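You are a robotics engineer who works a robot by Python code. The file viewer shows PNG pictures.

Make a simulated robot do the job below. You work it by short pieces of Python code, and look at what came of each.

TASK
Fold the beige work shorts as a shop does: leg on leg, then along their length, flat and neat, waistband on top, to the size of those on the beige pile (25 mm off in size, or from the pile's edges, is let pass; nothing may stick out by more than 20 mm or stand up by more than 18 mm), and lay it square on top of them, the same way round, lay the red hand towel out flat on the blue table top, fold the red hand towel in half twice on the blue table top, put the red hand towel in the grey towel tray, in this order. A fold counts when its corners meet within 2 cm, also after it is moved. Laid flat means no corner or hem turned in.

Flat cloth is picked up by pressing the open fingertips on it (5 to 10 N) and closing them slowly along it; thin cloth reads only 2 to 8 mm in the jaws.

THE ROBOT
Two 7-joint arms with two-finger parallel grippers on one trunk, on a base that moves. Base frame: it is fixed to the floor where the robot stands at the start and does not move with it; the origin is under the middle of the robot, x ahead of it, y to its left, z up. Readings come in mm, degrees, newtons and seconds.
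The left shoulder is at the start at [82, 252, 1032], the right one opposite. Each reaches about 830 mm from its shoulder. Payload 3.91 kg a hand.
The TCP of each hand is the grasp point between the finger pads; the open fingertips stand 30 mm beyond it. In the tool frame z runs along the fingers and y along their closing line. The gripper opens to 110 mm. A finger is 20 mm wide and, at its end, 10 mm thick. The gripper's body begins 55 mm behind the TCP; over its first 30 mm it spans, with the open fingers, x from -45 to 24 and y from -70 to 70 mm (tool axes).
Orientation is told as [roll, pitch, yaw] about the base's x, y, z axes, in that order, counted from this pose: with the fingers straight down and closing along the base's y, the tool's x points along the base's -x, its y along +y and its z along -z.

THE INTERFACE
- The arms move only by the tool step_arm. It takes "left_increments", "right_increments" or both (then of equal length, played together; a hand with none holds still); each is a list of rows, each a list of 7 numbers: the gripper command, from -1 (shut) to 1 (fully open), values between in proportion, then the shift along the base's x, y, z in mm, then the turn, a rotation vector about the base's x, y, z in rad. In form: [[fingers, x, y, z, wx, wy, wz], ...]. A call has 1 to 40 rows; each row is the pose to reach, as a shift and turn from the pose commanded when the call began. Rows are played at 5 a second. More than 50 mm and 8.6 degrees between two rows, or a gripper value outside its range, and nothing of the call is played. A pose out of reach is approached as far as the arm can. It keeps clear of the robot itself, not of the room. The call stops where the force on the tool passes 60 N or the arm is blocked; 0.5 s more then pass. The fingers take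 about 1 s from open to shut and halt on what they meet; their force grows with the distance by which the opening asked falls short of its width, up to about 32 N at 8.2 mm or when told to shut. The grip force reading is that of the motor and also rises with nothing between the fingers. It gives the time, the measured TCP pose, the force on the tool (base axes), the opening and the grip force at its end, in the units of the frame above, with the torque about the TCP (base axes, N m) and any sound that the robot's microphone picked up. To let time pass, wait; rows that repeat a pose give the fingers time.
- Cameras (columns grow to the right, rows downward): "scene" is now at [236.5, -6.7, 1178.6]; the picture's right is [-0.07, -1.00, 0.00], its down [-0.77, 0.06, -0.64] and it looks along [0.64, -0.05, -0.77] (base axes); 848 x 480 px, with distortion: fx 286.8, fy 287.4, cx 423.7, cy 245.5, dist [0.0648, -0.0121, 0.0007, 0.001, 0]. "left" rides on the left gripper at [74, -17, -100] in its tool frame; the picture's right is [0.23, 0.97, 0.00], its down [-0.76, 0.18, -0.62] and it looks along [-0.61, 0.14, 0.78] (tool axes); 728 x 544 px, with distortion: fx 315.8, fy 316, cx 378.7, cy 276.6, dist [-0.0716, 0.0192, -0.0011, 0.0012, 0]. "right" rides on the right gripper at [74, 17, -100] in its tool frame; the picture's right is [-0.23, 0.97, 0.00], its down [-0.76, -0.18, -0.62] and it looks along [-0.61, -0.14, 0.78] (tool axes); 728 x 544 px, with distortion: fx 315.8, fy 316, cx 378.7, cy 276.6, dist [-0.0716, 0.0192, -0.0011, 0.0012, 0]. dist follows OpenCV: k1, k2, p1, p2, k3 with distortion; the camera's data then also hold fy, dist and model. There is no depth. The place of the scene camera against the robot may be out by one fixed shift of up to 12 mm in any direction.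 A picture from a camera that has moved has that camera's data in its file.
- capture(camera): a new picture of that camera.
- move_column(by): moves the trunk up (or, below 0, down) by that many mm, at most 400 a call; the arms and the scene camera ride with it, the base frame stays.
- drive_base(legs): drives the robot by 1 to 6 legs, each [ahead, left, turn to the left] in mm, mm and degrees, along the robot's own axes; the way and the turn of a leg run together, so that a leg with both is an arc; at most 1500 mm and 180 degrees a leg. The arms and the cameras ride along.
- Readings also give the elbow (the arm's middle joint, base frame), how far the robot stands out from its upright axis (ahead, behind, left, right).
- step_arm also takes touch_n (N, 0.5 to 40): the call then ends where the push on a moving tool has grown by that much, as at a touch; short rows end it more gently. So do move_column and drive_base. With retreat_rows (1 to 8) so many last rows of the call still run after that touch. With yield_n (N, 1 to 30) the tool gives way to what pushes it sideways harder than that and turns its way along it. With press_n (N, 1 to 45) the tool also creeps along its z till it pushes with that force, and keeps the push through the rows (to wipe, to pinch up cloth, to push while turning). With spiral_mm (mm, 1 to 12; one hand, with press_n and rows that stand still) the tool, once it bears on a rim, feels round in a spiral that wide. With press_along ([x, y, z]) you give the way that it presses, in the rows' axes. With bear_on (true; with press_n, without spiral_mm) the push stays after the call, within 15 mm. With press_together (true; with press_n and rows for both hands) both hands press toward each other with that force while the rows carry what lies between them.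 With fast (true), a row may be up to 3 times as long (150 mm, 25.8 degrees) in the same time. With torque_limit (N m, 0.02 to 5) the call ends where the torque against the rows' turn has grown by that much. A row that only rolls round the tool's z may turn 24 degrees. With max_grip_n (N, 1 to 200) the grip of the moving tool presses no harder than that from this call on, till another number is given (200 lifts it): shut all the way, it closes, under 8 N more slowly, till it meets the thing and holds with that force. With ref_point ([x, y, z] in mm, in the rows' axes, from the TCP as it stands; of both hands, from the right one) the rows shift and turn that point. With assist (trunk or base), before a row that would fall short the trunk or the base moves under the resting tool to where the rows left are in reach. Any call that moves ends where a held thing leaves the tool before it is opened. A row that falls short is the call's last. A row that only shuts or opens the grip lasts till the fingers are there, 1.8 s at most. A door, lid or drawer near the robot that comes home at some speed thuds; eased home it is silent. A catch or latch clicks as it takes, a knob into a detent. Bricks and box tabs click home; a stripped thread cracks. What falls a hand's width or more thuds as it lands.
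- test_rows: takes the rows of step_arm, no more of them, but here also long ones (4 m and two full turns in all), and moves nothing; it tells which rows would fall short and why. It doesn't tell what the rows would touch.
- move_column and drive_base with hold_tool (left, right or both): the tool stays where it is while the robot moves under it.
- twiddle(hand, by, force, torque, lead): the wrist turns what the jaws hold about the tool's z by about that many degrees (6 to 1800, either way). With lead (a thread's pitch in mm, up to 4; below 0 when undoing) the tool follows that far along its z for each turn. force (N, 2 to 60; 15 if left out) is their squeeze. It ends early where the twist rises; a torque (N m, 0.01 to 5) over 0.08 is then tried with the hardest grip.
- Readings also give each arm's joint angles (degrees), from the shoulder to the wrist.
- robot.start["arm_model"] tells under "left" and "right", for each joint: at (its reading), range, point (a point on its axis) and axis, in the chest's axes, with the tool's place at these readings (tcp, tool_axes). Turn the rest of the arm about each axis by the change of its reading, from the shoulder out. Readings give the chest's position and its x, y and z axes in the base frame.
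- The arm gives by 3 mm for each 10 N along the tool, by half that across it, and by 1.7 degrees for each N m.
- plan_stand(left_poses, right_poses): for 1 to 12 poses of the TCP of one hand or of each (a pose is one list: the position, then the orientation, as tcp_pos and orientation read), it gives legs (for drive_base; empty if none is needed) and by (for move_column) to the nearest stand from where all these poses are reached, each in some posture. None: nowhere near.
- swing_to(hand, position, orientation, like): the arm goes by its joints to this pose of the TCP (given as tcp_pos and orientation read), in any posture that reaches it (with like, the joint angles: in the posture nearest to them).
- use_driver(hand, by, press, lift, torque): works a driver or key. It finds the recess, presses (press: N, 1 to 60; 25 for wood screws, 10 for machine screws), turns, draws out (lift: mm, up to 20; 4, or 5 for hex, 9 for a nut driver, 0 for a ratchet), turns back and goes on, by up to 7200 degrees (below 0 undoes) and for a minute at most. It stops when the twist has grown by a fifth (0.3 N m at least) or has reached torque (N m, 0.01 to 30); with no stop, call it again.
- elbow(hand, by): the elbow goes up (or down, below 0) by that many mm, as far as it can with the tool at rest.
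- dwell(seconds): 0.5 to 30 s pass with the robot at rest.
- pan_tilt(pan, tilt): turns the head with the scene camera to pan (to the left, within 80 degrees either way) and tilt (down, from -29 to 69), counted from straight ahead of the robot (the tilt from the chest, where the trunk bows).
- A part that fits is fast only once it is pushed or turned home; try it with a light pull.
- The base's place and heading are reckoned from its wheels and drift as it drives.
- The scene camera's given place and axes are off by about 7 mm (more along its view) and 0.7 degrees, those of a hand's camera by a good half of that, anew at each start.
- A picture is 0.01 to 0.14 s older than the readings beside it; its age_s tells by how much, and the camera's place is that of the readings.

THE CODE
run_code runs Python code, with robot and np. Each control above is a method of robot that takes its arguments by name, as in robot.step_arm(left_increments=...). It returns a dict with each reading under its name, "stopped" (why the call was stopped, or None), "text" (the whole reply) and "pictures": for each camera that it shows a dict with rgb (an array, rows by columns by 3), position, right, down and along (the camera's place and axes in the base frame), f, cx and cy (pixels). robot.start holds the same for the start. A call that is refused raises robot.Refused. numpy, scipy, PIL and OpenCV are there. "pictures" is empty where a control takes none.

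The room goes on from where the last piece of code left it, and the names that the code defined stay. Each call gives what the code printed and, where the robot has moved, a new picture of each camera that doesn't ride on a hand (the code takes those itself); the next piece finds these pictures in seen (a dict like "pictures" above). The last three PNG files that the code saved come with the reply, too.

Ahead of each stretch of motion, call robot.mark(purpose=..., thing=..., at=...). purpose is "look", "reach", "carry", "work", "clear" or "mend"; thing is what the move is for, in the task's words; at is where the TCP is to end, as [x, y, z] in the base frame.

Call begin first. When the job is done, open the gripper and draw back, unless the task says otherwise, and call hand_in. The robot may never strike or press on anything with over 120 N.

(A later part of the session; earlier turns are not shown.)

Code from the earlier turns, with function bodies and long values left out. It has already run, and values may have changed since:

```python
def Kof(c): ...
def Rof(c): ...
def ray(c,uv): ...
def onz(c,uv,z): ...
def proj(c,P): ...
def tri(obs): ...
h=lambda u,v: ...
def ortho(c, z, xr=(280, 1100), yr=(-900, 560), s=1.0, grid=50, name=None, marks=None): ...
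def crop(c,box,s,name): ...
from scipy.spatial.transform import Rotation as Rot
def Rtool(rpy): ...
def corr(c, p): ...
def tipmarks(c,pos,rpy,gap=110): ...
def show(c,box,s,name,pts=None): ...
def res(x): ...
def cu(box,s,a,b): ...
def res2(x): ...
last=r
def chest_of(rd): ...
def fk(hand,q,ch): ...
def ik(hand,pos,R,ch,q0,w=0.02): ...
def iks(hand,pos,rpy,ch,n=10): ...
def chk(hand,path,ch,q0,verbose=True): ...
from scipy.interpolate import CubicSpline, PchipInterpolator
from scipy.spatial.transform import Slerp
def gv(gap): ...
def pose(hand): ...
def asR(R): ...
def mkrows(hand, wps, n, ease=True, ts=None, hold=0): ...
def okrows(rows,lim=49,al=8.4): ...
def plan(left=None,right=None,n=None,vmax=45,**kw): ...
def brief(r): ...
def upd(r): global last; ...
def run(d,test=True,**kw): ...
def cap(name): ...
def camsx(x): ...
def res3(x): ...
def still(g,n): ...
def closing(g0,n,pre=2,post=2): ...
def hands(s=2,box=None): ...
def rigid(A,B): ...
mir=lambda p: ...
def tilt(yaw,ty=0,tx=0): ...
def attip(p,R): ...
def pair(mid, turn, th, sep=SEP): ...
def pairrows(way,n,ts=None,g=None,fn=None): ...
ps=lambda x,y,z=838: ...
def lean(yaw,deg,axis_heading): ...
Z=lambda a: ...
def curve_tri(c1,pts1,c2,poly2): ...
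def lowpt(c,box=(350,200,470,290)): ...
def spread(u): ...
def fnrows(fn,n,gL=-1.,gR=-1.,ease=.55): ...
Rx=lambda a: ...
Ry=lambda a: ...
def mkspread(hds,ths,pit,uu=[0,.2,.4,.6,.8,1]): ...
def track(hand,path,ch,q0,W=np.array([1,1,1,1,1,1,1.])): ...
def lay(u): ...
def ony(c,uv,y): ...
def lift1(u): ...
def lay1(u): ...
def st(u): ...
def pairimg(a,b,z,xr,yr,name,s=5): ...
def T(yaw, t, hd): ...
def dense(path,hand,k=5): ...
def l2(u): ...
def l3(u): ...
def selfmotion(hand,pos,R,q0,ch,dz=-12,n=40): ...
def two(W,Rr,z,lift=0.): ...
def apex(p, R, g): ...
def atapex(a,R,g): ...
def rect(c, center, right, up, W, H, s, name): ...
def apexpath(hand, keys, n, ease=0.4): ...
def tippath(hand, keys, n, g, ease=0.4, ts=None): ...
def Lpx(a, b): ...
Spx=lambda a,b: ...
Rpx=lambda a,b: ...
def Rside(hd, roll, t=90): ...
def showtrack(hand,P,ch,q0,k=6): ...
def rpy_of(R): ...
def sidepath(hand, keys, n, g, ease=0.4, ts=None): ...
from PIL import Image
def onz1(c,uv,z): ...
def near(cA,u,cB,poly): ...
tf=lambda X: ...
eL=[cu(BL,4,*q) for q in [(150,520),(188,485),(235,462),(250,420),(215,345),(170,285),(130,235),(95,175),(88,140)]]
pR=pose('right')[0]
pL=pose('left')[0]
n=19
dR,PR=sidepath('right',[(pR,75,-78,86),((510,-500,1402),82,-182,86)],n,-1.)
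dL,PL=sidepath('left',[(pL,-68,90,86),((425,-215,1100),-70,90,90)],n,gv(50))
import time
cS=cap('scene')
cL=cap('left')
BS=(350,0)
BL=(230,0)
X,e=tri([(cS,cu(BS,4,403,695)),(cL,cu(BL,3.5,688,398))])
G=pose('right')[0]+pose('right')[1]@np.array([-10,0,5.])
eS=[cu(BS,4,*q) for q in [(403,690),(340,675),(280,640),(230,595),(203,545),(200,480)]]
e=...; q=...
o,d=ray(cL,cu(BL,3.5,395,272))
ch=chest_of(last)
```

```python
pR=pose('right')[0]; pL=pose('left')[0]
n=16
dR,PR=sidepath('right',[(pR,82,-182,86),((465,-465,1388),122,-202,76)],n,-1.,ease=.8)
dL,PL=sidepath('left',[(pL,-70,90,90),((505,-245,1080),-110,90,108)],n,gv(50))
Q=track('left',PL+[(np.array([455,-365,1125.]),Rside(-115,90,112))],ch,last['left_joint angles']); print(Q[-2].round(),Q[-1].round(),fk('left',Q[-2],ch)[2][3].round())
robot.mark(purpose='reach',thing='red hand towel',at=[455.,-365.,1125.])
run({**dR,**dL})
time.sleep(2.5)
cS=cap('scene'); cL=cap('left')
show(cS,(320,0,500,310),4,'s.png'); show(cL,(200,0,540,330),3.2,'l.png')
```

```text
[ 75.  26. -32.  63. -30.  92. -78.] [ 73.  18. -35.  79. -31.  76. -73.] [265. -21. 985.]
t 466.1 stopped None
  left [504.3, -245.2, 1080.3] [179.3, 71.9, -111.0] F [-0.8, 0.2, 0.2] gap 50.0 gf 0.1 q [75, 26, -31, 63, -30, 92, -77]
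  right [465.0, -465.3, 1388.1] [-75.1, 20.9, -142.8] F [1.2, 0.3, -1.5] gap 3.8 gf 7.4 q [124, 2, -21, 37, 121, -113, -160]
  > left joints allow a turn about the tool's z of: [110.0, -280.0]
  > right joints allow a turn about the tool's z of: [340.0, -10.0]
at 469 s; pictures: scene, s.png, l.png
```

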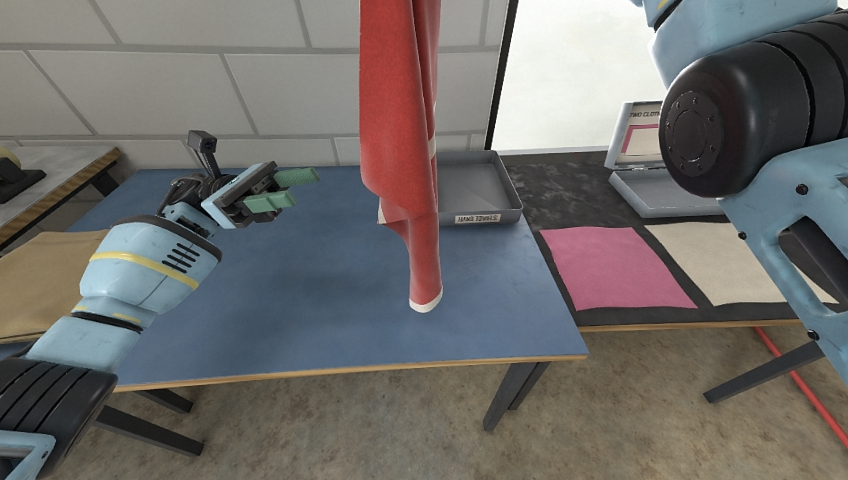

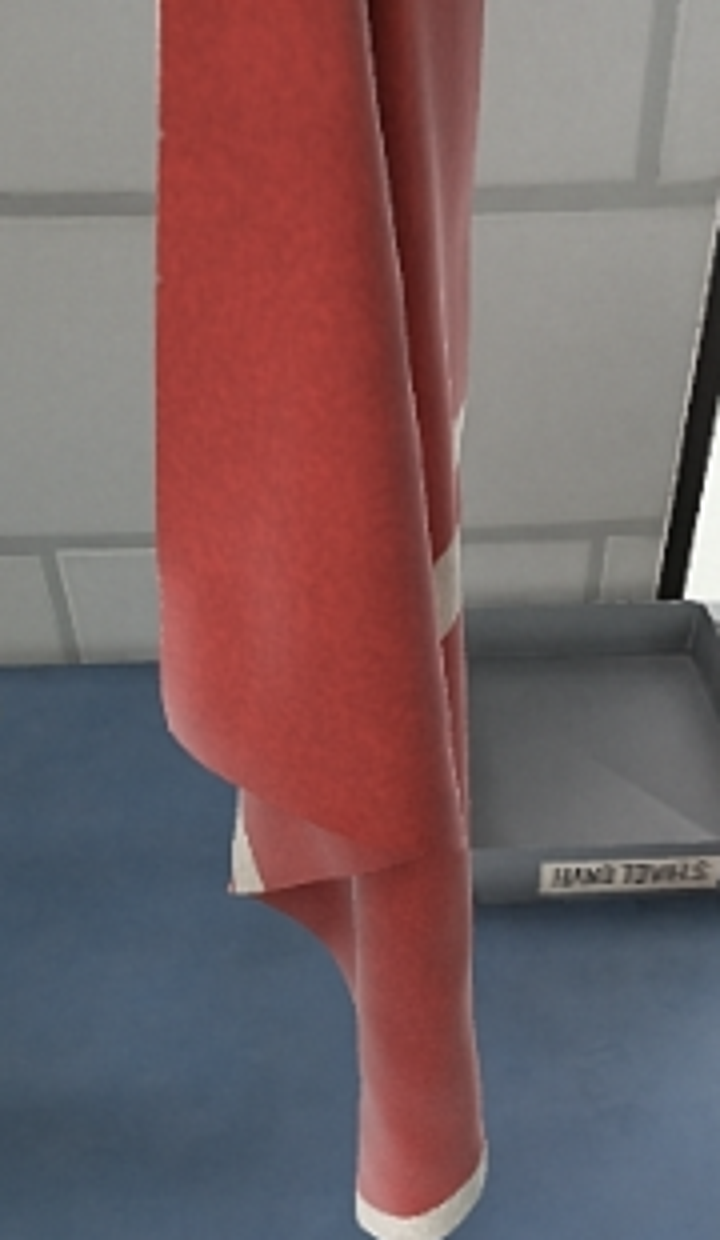

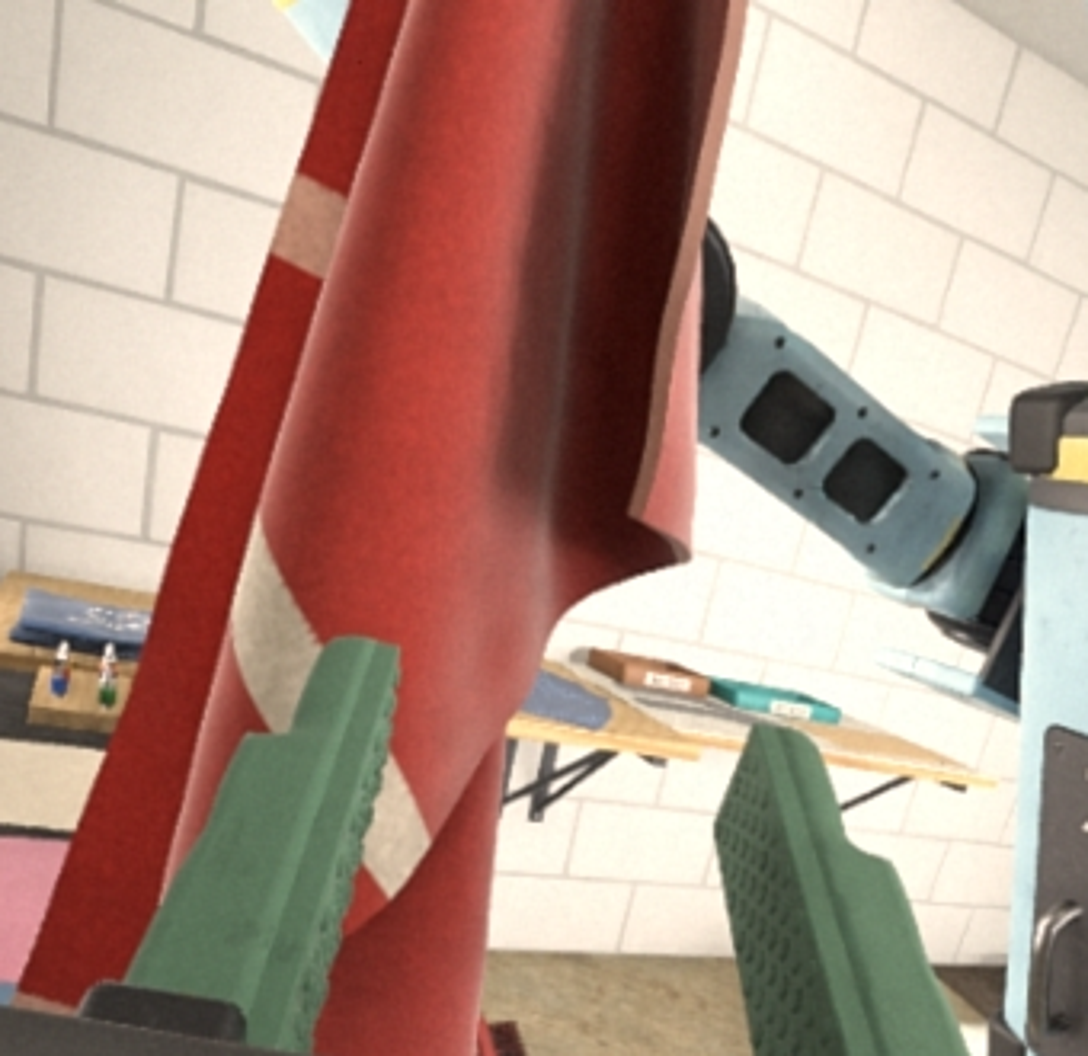

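```python
BS=(320,0); BL=(200,0)
C,e=tri([(cS,cu(BS,4,167,728)),(cL,cu(BL,3.2,636,516))]); p,R=pose('left'); tf=lambda X:(R.T@(X-p)).round(1)
print('corner',C.round(1),e,tf(C))
hS=[cu(BS,4,*q) for q in [(167,728),(161,680),(158,560),(157,400),(159,200),(160,0)]]
for q in [(650,460),(660,380),(682,280),(705,180)]:
    Y,e=near(cL,cu(BL,3.2,*q),cS,hS); print('hem',Y.round(),e,tf(Y))
eS=[cu(BS,4,*q) for q in [(167,728),(200,765),(240,788),(300,815),(370,855)]]
for q in [(655,528),(672,538),(688,552)]:
    Y,e=near(cL,cu(BL,3.2,*q),cS,eS); print('edge',Y.round(),e,tf(Y))
c2=cap('left'); show(c2,(200,0,540,330),3.2,'l.png')
```

```text
corner [ 447.1 -357.3 1123.7] [0.3, 0.3] [  2.4  14.8 132.3]
hem [ 447. -358. 1136.] 0.1 [ 14.3  14.8 136.8]
hem [ 448. -360. 1153.] 0.3 [ 29.5  13.4 143.5]
hem [ 447. -363. 1174.] 0.1 [ 48.9  13.5 153.3]
hem [ 445. -367. 1196.] 0.0 [ 67.9  13.9 163.6]
edge [ 439. -362. 1122.] 0.0 [ -1.   20.6 138.6]
edge [ 431. -367. 1121.] 0.0 [ -4.6  26.3 145.4]
edge [ 413. -389. 1119.] 0.0 [-15.2  35.9 170.1]
at 469 s; pictures: l.png
```

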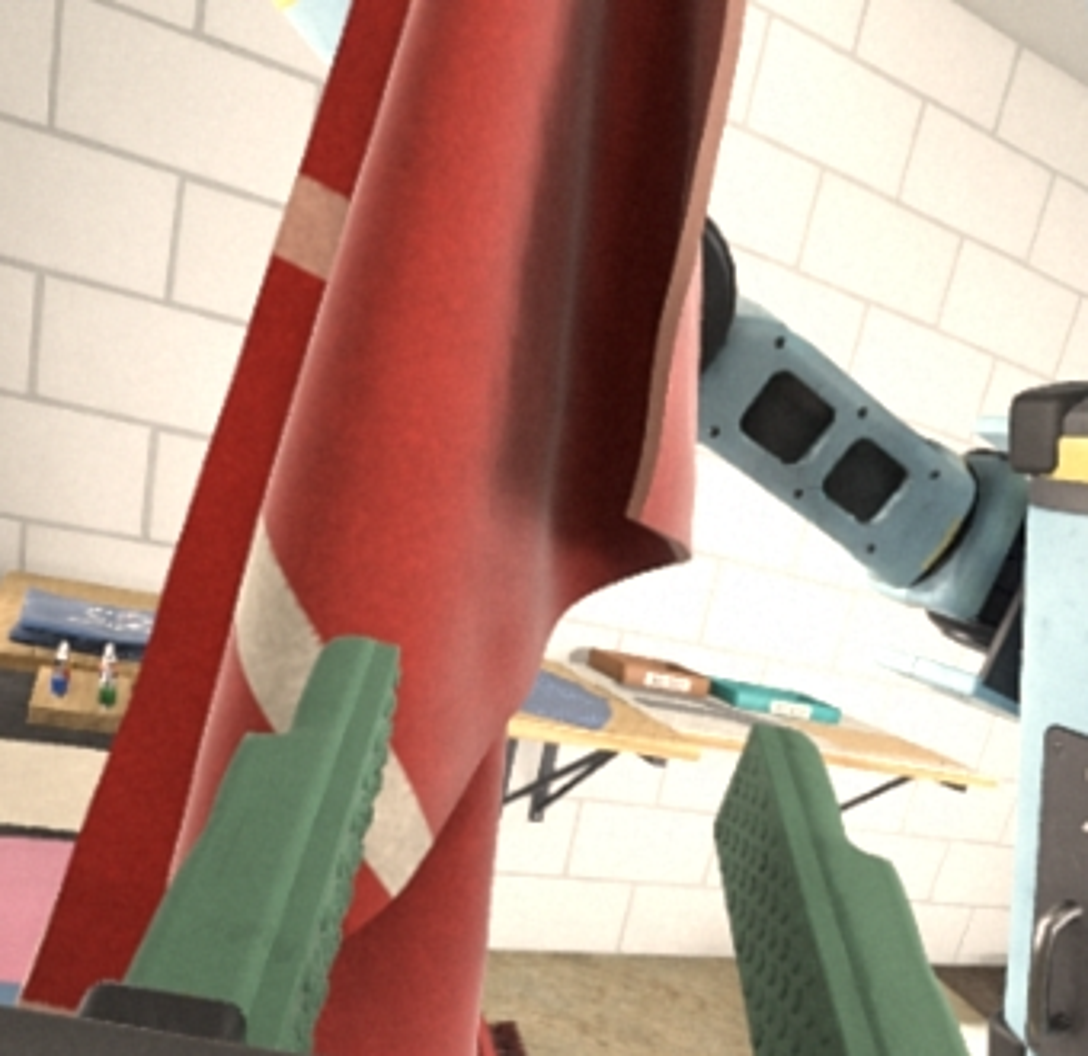

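```python
Rg=Rside(-120,90,116); 
tgt=C+Rg@np.array([2,4,3.]); pre=tgt-Rg[:,2]*55
print(tgt.round(),pre.round(),[(Rg.T@(np.array(q)-tgt)).round() for q in [(447,-357,1124),(448,-360,1153),(431,-367,1121),(413,-389,1119)]])
d=plan(left=[(pre,Rg,gv(42)),(tgt,Rg,gv(40))],n=9)
rows=d['left_increments']; e=rows[-1]; rows+=[[-1.]+e[1:]]*2
print(robot.test_rows(left_increments=rows)['text'])
robot.mark(purpose='reach',thing='red hand towel',at=list(map(float,tgt)))
run({'left_increments':rows},max_grip_n=200)
cS=cap('scene'); cL=cap('left')
show(cS,(300,100,460,260),6,'s.png'); show(cL,(200,0,540,330),3.2,'l.png')
```

```text
[ 443. -357. 1127.] [ 467. -314. 1103.] [array([-2., -4., -3.]), array([23., -6., 12.]), array([-12.,   5.,  11.]), array([-26.,  10.,  35.])]
every row is in reach
t 472.4 stopped None
  left [442.9, -356.5, 1127.0] [-179.6, 64.2, -119.3] F [-1.1, -0.3, 0.4] gap 2.9 gf 32.2 q [72, 17, -35, 78, -27, 80, -72]
  right [464.8, -464.9, 1388.2] [-75.1, 20.9, -142.8] F [1.3, 0.3, -1.8] gap 3.8 gf 6.9 q [124, 2, -21, 36, 121, -113, -160]
  > left joints allow a turn about the tool's z of: [120.0, -300.0]
at 472 s; pictures: scene, s.png, l.png
```

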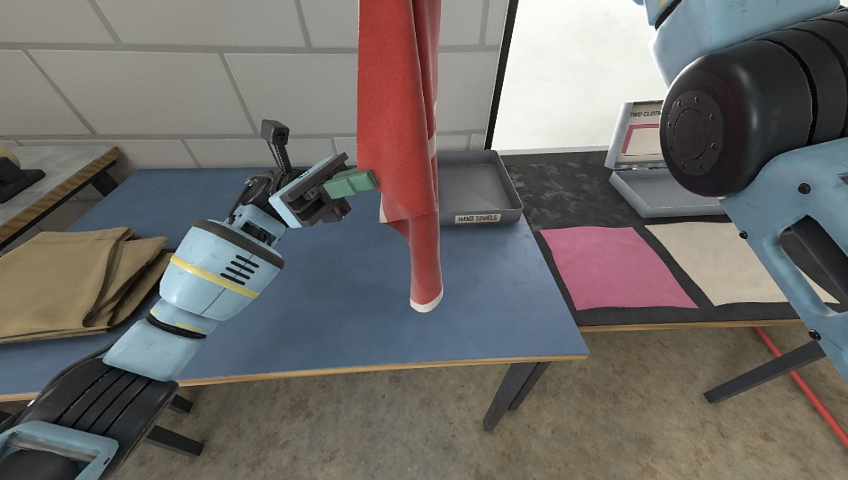

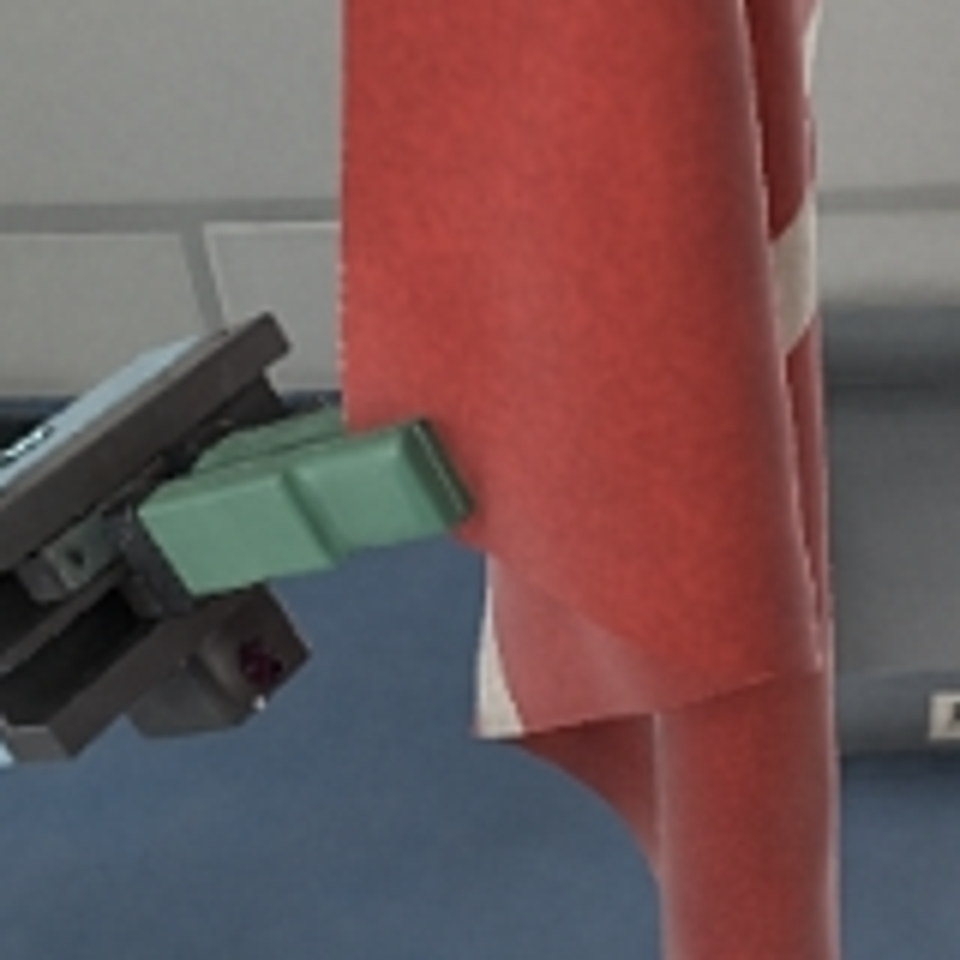

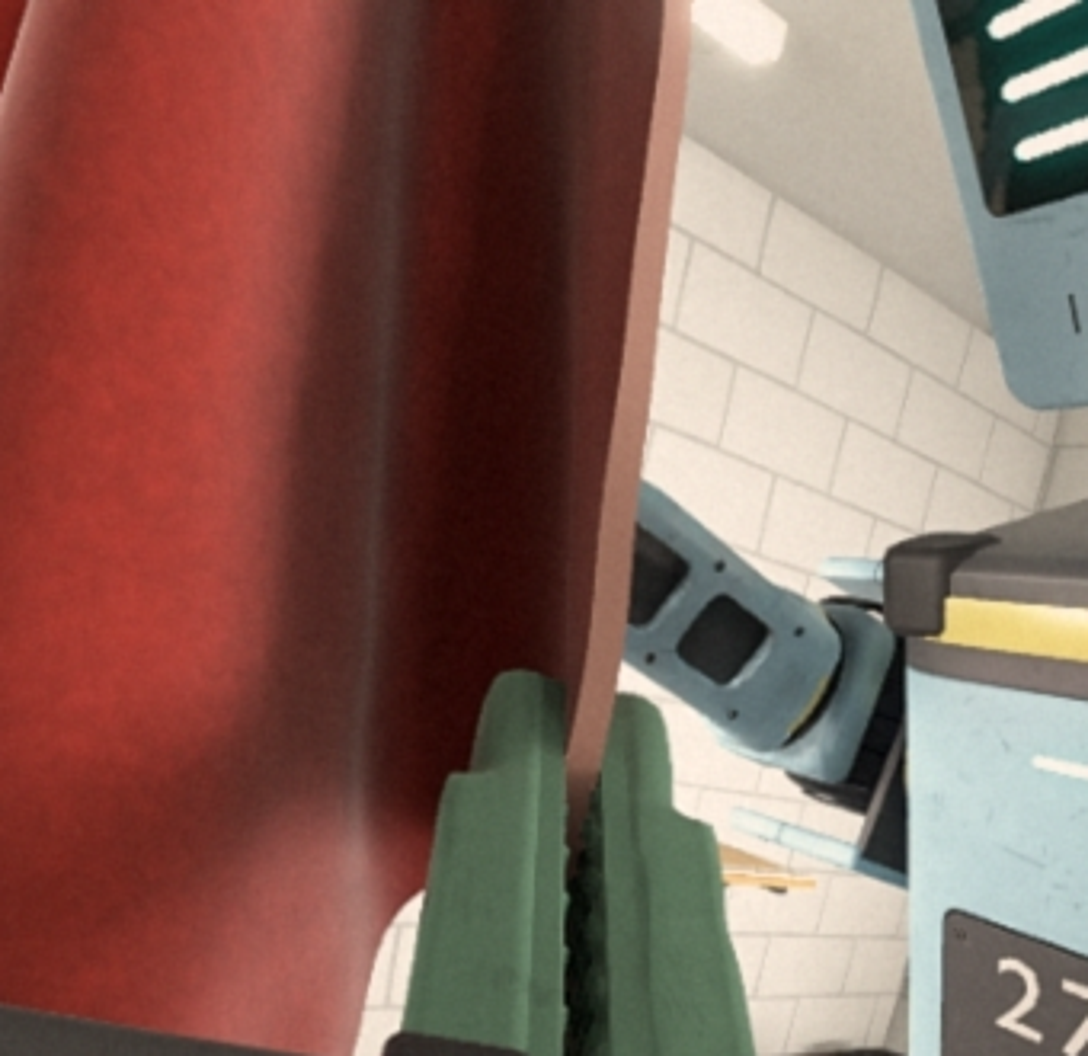

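```python
CT={'right':np.array([-13,0,3.]),'left':np.array([-2,0,2.])}
def corner(hd): p,R=pose(hd); return p+R@CT[hd]
def hemR(hd,alpha,rho,b=55,yaw=0):
    a,r=np.radians([alpha,rho]); e=np.array([0,np.sin(a),-np.cos(a)]); s0=np.array([0,-np.cos(a),-np.sin(a)]); s=s0*np.cos(r)+np.array([1,0,0])*np.sin(r)
    if hd=='right': z,x=e,s
    else: b=np.radians(b); z=-e*np.cos(b)+s*np.sin(b); x=-e*np.sin(b)-s*np.cos(b)
    return Rot.from_euler('z',yaw,degrees=True).as_matrix()@np.c_[x,np.cross(z,x),z]
def cpath(keys,ts,n,ease=.4,g=(-1.,-1.)):
    # keys: list of (left corner, left R, right corner, right R); starts from the present pose
    ks=[(corner('left'),pose('left')[1],corner('right'),pose('right')[1])]+list(keys); t=np.r_[0,ts].astype(float); t/=t[-1]
    uu=np.arange(1,n+1)/n; uu=np.clip((1-ease)*uu+ease*(3*uu**2-2*uu**3),0,1); d={}; P={}; CC={}
    for k,hd in enumerate(('left','right')):
        c=PchipInterpolator(t,np.array([np.array(q[2*k],float) for q in ks]))(uu); RR=Slerp(t,Rot.from_matrix([q[2*k+1] for q in ks]))(uu).as_matrix()
        p0,R0=pose(hd); P[hd]=[(a-R@CT[hd],R) for a,R in zip(c,RR)]; CC[hd]=c
        d[hd+'_increments']=[[float(g[k])]+list(map(float,p-p0))+list(map(float,Rot.from_matrix(R@R0.T).as_rotvec())) for p,R in P[hd]]
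    return d,P,np.linalg.norm(CC['left']-CC['right'],axis=1)
def lc(cr,alpha,D=288,dx=0): a=np.radians(alpha); return np.array(cr,float)+[dx,D*np.sin(a),-D*np.cos(a)]
print(corner('left').round(),corner('right').round(),np.linalg.norm(corner('left')-corner('right')))
yc=-300
K1=[(lc((440,-462,1388),50,286),hemR('left',50,10,50,-8),(440,-462,1388),Rside(105,-165,80)),
    (lc((400,-450,1375),76,287),hemR('left',76,25,50),(400,-450,1375),Rside(92,-130,85)),
    ((335,yc+144,1322),hemR('left',90,35,52),(335,yc-144,1322),hemR('right',90,25))]
K2=[((325,yc+144,1250),hemR('left',90,35,52),(325,yc-144,1250),hemR('right',90,25)),
    ((450,yc+144,1240),hemR('left',90,25,52),(450,yc-144,1240),hemR('right',90,15,yaw=-5)),
    ((600,yc+144,1165),hemR('left',90,20,52),(600,yc-144,1165),hemR('right',90,10,yaw=-12)),
    ((655,yc+144,1030),hemR('left',90,25,52),(655,yc-144,1030),hemR('right',90,15,yaw=-18)),
    ((560,yc+144,985),hemR('left',90,50,52),(560,yc-144,985),hemR('right',90,45,yaw=-10)),
    ((450,yc+144,905),Rside(-42,160,62),(450,yc-144,905),Rside(88,-165,72)),
    ((385,yc+144,835),Rside(-38,180,60),(385,yc-144,835),Rside(88,-180,60))]
d,P,D=cpath(K1+K2,np.arange(1,11),60,ease=0)
print(D.round())
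ch=chest_of(last)
for hd_ in('left','right'):
    Q=track(hd_,P[hd_],ch,last[hd_+'_joint angles'])
    for i in range(5,60,6): print(hd_,P[hd_][i][0].round(),Q[i].round(),np.linalg.norm(fk(hd_,Q[i],ch)[0]-P[hd_][i][0]).round(),fk(hd_,Q[i],ch)[2][3].round())
```

```text
[ 442. -359. 1126.] [ 454. -470. 1383.] 279.9728847344573
[281. 282. 283. 284. 285. 286. 286. 284. 284. 284. 286. 287. 288. 288. 288. 288. 288. 288. 288. 288. 288. 288. 288. 288. 288. 288. 288. 288. 288. 288. 288.
 288. 288. 288. 288. 288. 288. 288. 288. 288. 288. 288. 288. 288. 288. 288. 288. 288. 288. 288. 288. 288. 288. 288. 288. 288. 288. 288. 288. 288.]
left [ 440. -241. 1206.] [ 85.  49. -34. 103. -48.  65. -51.] 0.0 [ 227.   90. 1067.]
left [ 399. -171. 1308.] [111.  59. -36. 107. -63.  81. -37.] 0.0 [ 203.  125. 1170.]
left [ 333. -156. 1324.] [121.  62. -35. 116. -66.  91. -34.] 0.0 [ 181.  136. 1202.]
left [ 323. -156. 1252.] [109.  74. -34. 129. -65.  79. -37.] 0.0 [ 127.  165. 1172.]
left [ 449. -156. 1243.] [112.  56. -45. 102. -73.  88. -46.] 0.0 [ 218.  114. 1169.]
left [ 599. -156. 1168.] [111.  39. -53.  66. -81.  88. -67.] 0.0 [ 288.   38. 1160.]
left [ 654. -156. 1033.] [100.  35. -54.  57. -84.  73. -83.] 0.0 [ 295.   18. 1101.]
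left [ 558. -156.  987.] [ 75.  58. -51. 101. -96.  40. -77.] 0.0 [ 180.  118. 1048.]
left [ 448. -156.  907.] [  51.   70.  -48.  121. -126.   21.  -58.] 0.0 [  94.  156. 1046.]
left [ 382. -157.  836.] [  26.   68.  -38.  126. -160.   20.  -56.] 0.0 [  44.  154. 1018.]
right [ 453. -462. 1385.] [ 113.   12.  -24.   68.  120.  -90. -108.] 0.0 [ 327. -716. 1174.]
right [ 408. -454. 1365.] [103.  23. -28.  96. 114. -68. -57.] 0.0 [ 309. -774. 1124.]
right [ 340. -447. 1310.] [ 91.  31. -28. 120. 109. -53. -33.] 0.0 [ 277. -814. 1066.]
right [ 330. -447. 1238.] [ 79.  33. -28. 127. 107. -50. -39.] 0.0 [ 243. -828. 1012.]
right [ 453. -447. 1227.] [ 83.  27. -31. 104. 109. -54. -45.] 0.0 [ 269. -793. 1021.]
right [ 602. -447. 1152.] [ 86.  15. -31.  69. 111. -59. -66.] 0.0 [ 297. -730. 1027.]
right [ 657. -448. 1017.] [ 83.   7. -28.  44. 113. -60. -96.] 0.0 [ 295. -683. 1004.]
right [ 569. -449.  976.] [  67.   13.  -26.   67.  111.  -63. -121.] 0.0 [ 240. -716.  935.]
right [ 462. -448.  903.] [  57.   23.  -34.   89.   98.  -65. -139.] 0.0 [ 186. -768.  906.]
right [ 398. -447.  837.] [  50.   28.  -40.  101.   85.  -62. -146.] 0.0 [ 146. -795.  894.]
at 472 s; pictures: none, as the robot has not moved
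```

```python
K=K1+[((322,yc+144,1252),hemR('left',90,35,52),(322,yc-144,1252),hemR('right',90,25))]
K[2]=((328,yc+144,1325),K[2][1],(328,yc-144,1325),K[2][3])
d,P,D=cpath(K,[1.15,2.1,3.0,3.7],32,ease=.4)
print(D.round(),okrows(d['left_increments'],49),okrows(d['right_increments'],49))
robot.mark(purpose='work',thing='red hand towel',at=[322.,yc-144.,1252.])
run(d)
time.sleep(1.5)
cS=cap('scene'); cL,cR=hands(1.5,(0,0,728,544))
Image.fromarray(cS['rgb']).resize((1696,960),Image.LANCZOS).save('s.png')
```

```text
[281. 282. 283. 283. 284. 284. 284. 285. 285. 285. 286. 286. 285. 284. 284. 285. 286. 287. 287. 288. 288. 288. 288. 288. 288. 288. 288. 288. 288. 288. 288.
 288.] True True
t 479.2 stopped None
  left [319.8, -156.2, 1253.7] [-41.5, 30.5, 65.7] F [-0.9, 0.3, 0.1] gap 2.9 gf 31.6 q [108, 74, -33, 129, -65, 80, -37]
  right [327.2, -446.5, 1240.0] [-90.3, -64.7, -179.4] F [0.9, 0.5, -0.9] gap 3.6 gf 6.6 q [81, 37, -32, 127, 110, -46, -42]
  > left joints allow a turn about the tool's z of: [140.0, -210.0]
  > right joints allow a turn about the tool's z of: [250.0, -130.0]
at 481 s; pictures: scene, c1.png, c2.png, s.png
```

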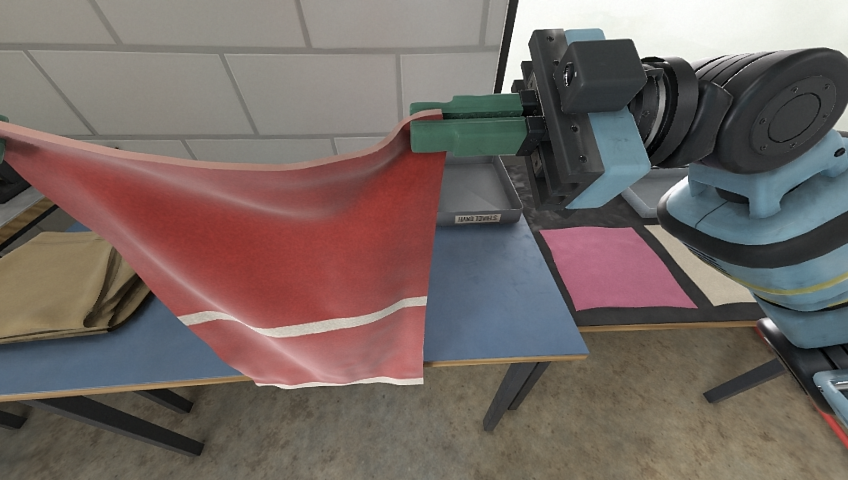

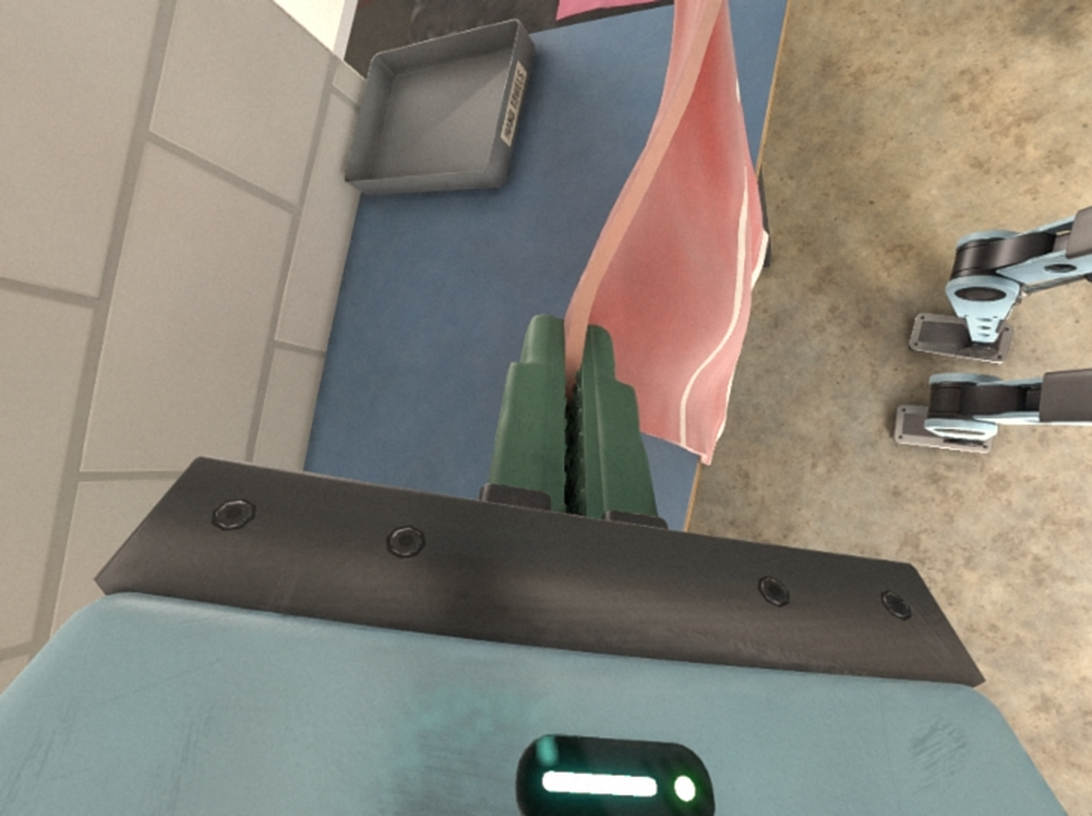

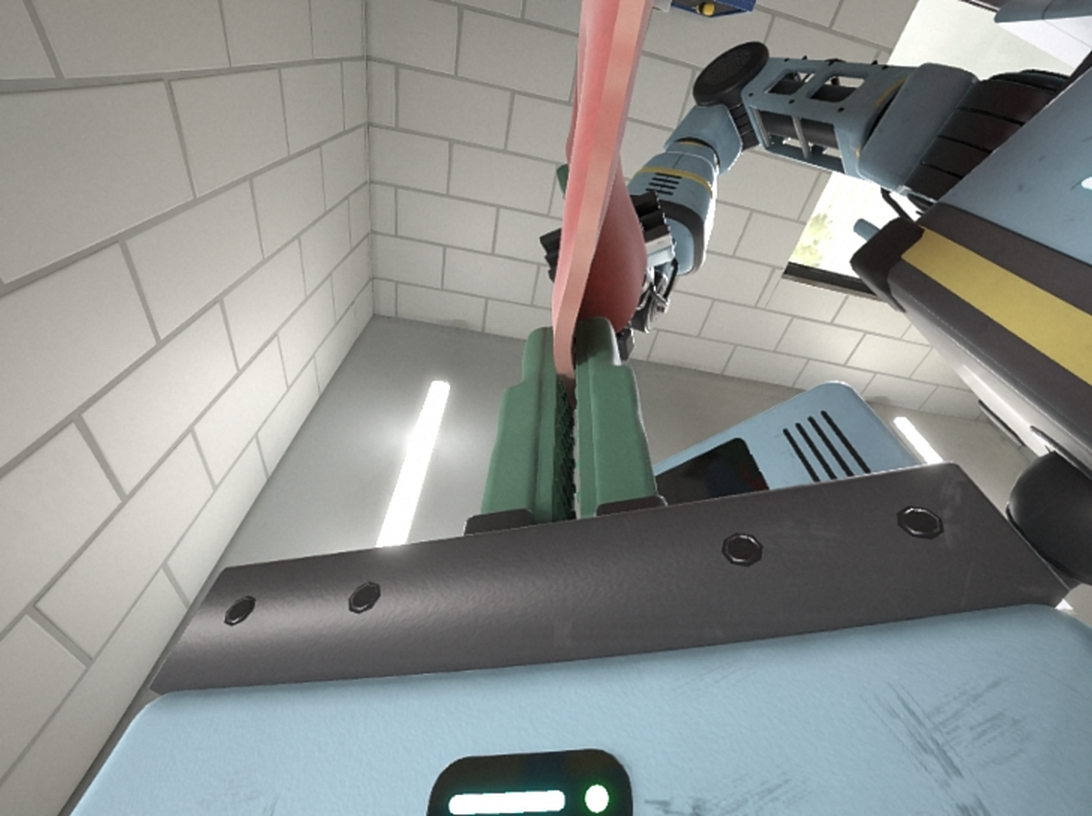

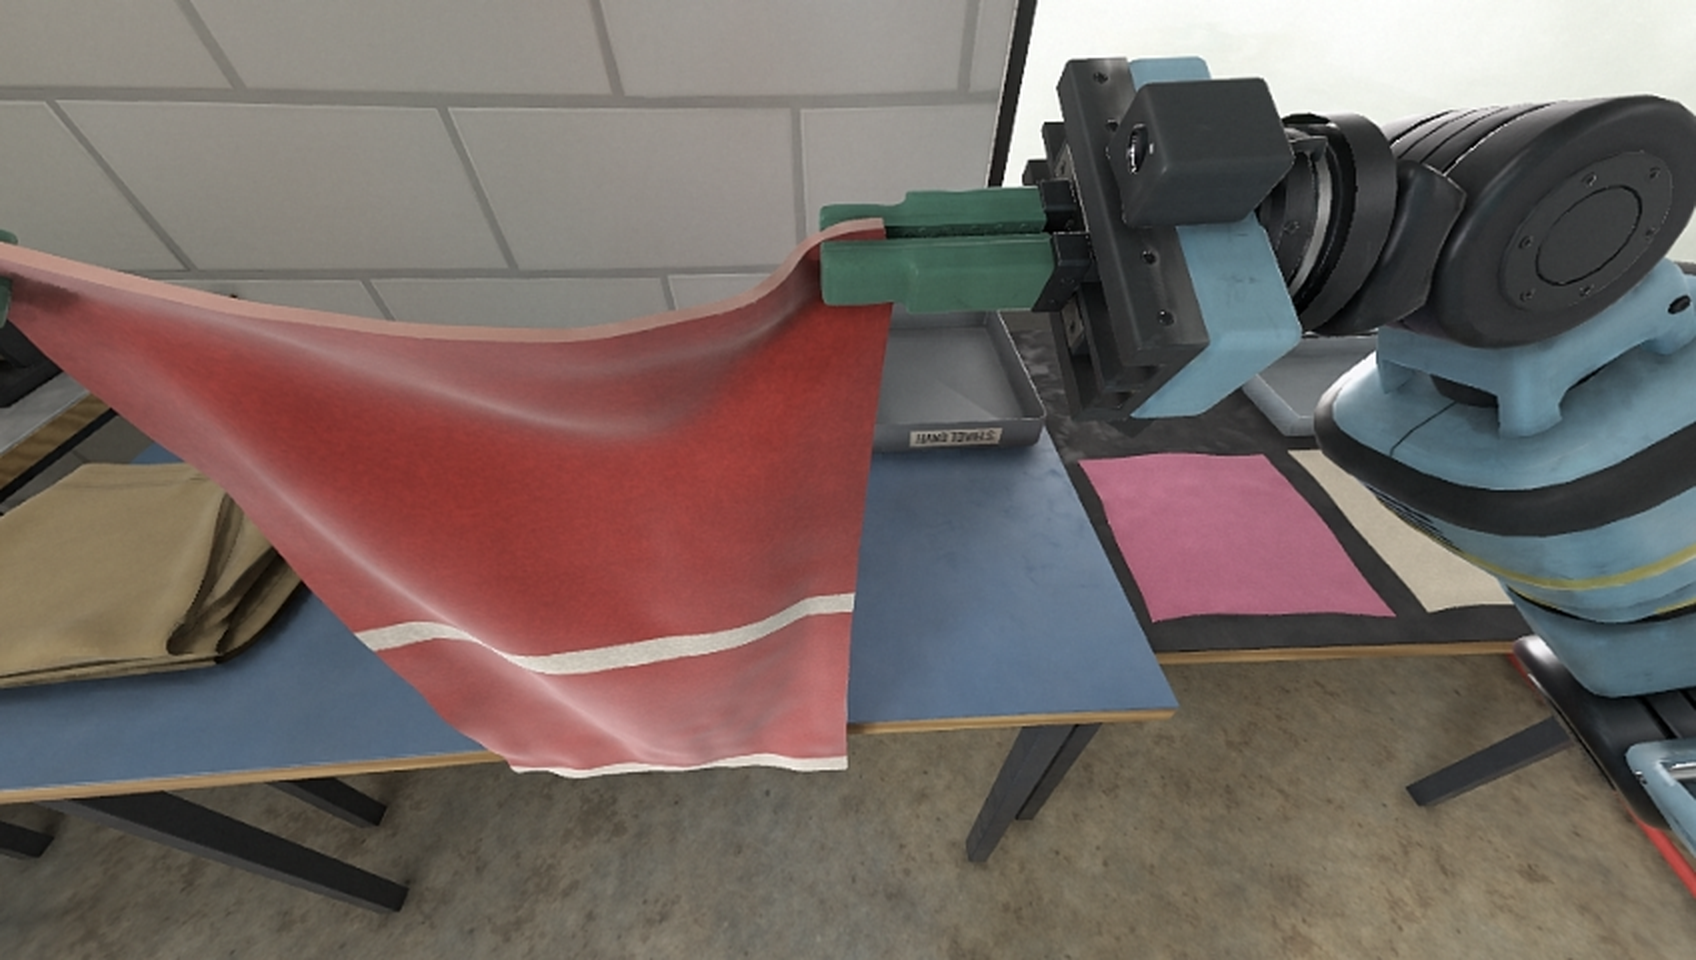

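```python
w=147.5
K=[((450,yc+w,1240),hemR('left',90,25,52),(450,yc-w,1240),hemR('right',90,15,yaw=-5)),
   ((610,yc+w,1165),hemR('left',90,20,52),(610,yc-w,1165),hemR('right',90,10,yaw=-12)),
   ((660,yc+w,1030),hemR('left',90,25,52),(660,yc-w,1030),hemR('right',90,15,yaw=-16))]
d,P,D=cpath(K,[1.0,2.3,3.4],22,ease=.4)
print(okrows(d['left_increments'],49),okrows(d['right_increments'],49))
run(d)
cS=cap('scene'); cL,cR=hands(1.5,(0,0,728,544))
ortho(cS,803,(300,760),(-560,-40),2,50,'s.png');
```

```text
True True
t 485.7 stopped None
  left [660.0, -153.3, 1032.5] [-30.5, 34.0, 71.8] F [-0.5, 0.3, 0.3] gap 2.9 gf 31.9 q [100, 33, -53, 54, -85, 74, -85]
  right [662.9, -452.2, 1017.4] [-90.0, -75.3, 163.9] F [0.8, 0.7, -0.8] gap 3.6 gf 6.1 q [86, 6, -29, 36, 116, -63, -101]
  > left joints allow a turn about the tool's z of: [80.0, -260.0]
  > right joints allow a turn about the tool's z of: [280.0, -70.0]
at 487 s; pictures: scene, c1.png, c2.png, s.png
```

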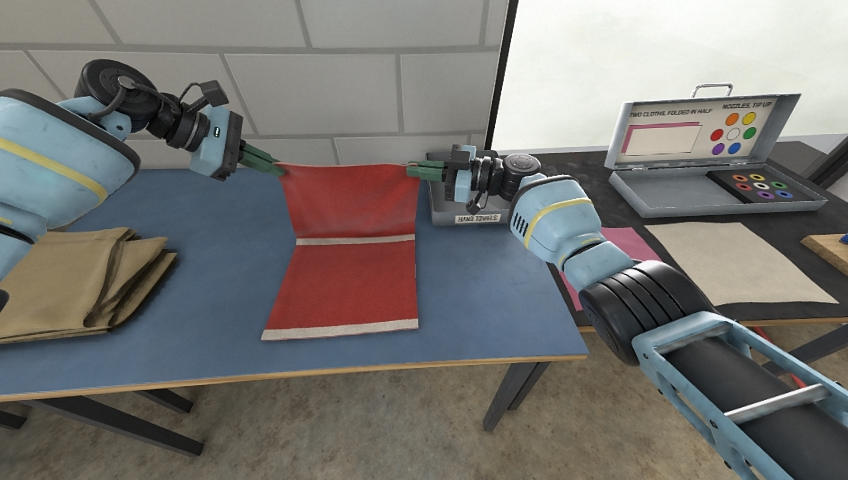

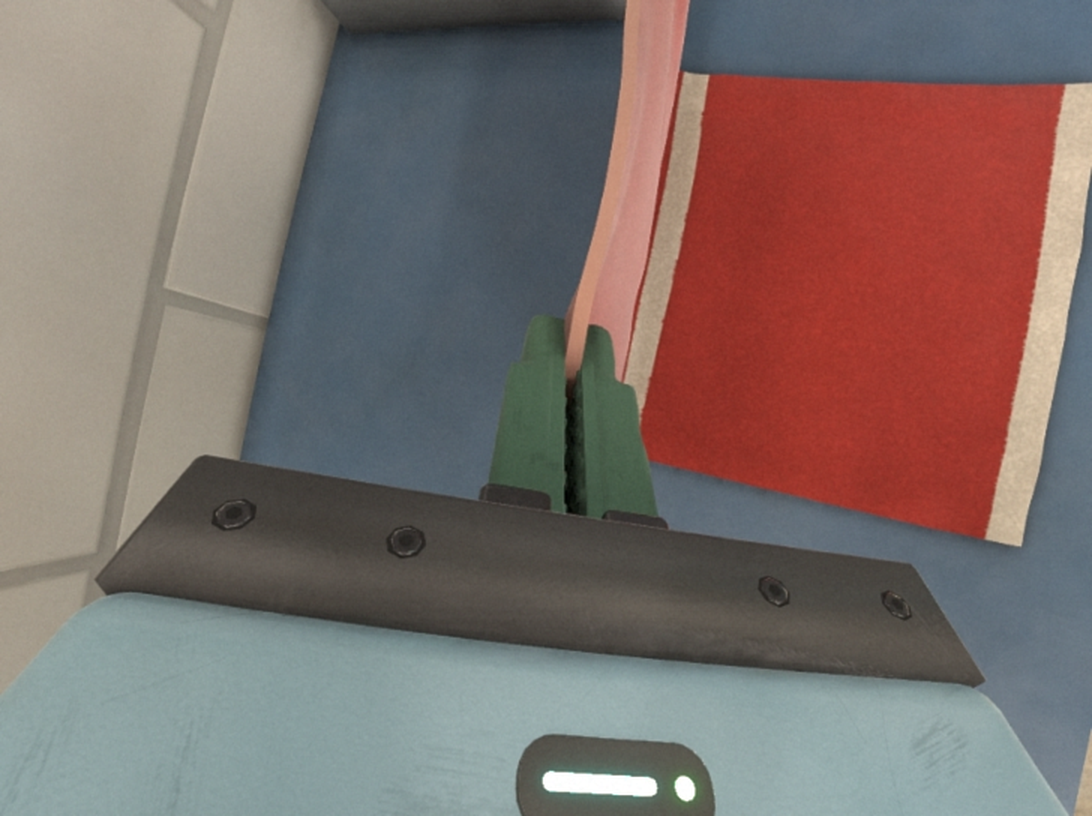

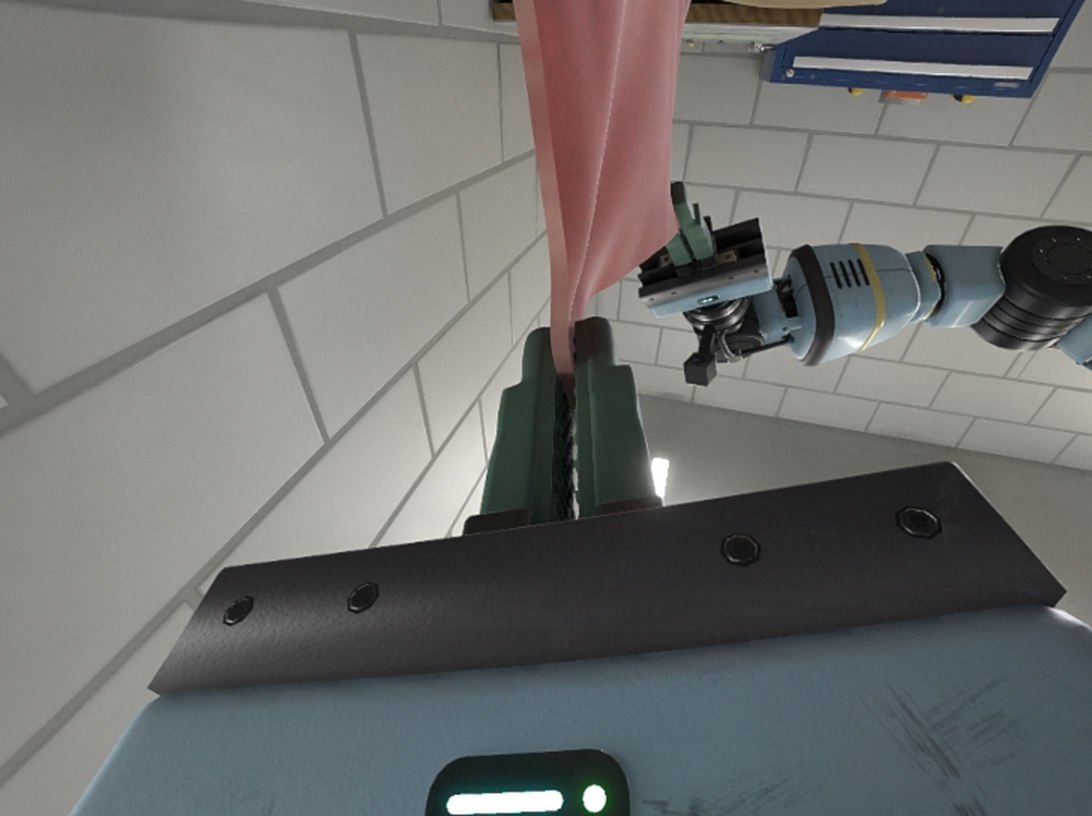

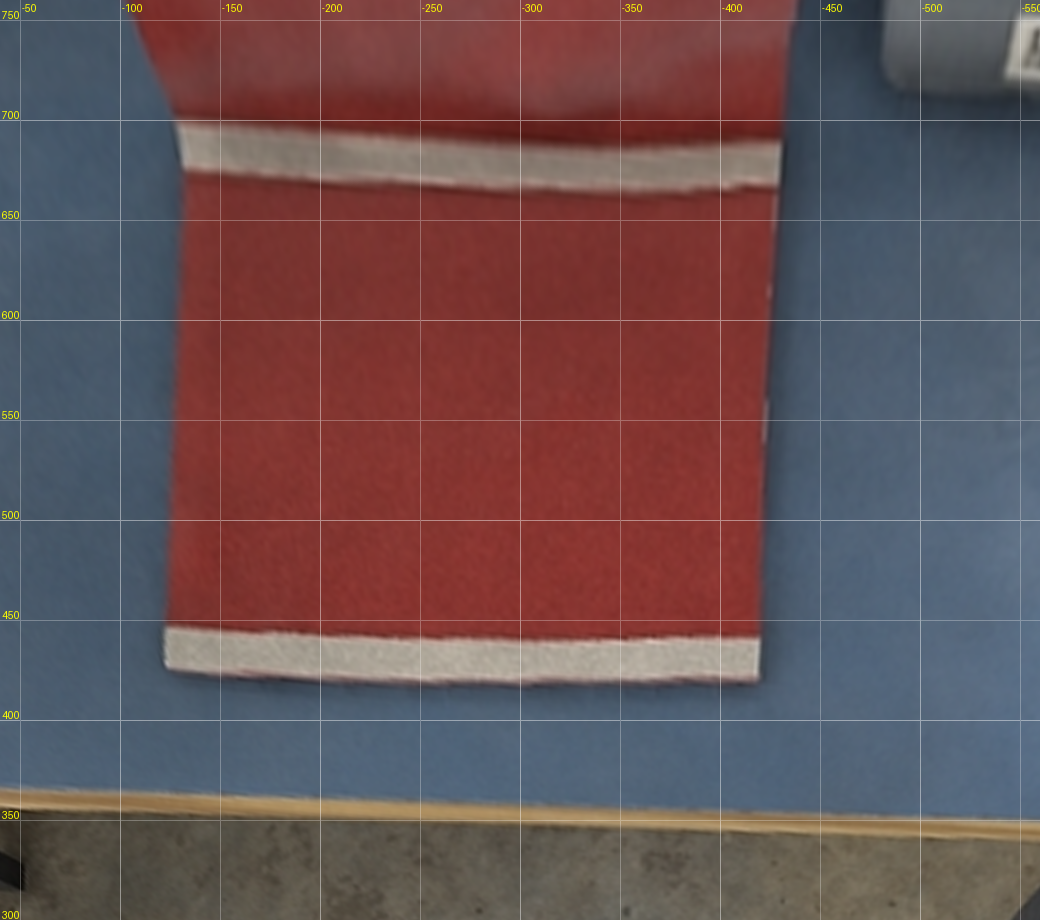

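```python
print(onz1(cL,cu((0,0),1.5,1021,546),802).round(1))
yl,yr=-125,-417
K=[((580,-140,1000),hemR('left',90,50,52),(577,-434,1000),hemR('right',90,42,yaw=-10)),
   ((495,-129,930),Rside(-45,155,60),(490,-422,930),Rside(86,-160,76)),
   ((432,-127,842),Rside(-40,180,59),(425,-415,842),Rside(88,-180,59))]
d,P,D=cpath(K,[1,2.1,3.3],19,ease=.5)
print(D.round(),okrows(d['left_increments'],49),okrows(d['right_increments'],49))
print(robot.test_rows(**d)['text'])
run(d)
cS=cap('scene'); cL,cR=hands(2,(0,0,728,400))
ortho(cS,805,(350,720),(-520,-40),2,50,'s.png');
```

```text
[ 425.8 -121.6  802. ]
[295. 295. 295. 295. 294. 294. 294. 294. 294. 294. 294. 293. 292. 291. 290. 289. 289. 288. 288.] True True
every row is in reach
t 490.8 stopped None
  left [428.6, -126.9, 843.5] [-59.1, 0.0, 50.2] F [-0.2, -0.1, 0.5] gap 2.9 gf 32.1 q [42, 71, -48, 117, -133, 15, -76]
  right [437.8, -417.3, 844.2] [-59.4, 0.3, 178.2] F [0.7, 0.0, -0.7] gap 3.6 gf 7.2 q [59, 24, -46, 92, 86, -60, -146]
  > left joints allow a turn about the tool's z of: [130.0, -320.0]
  > right joints allow a turn about the tool's z of: [320.0, -20.0]
at 491 s; pictures: scene, c1.png, c2.png, s.png
```

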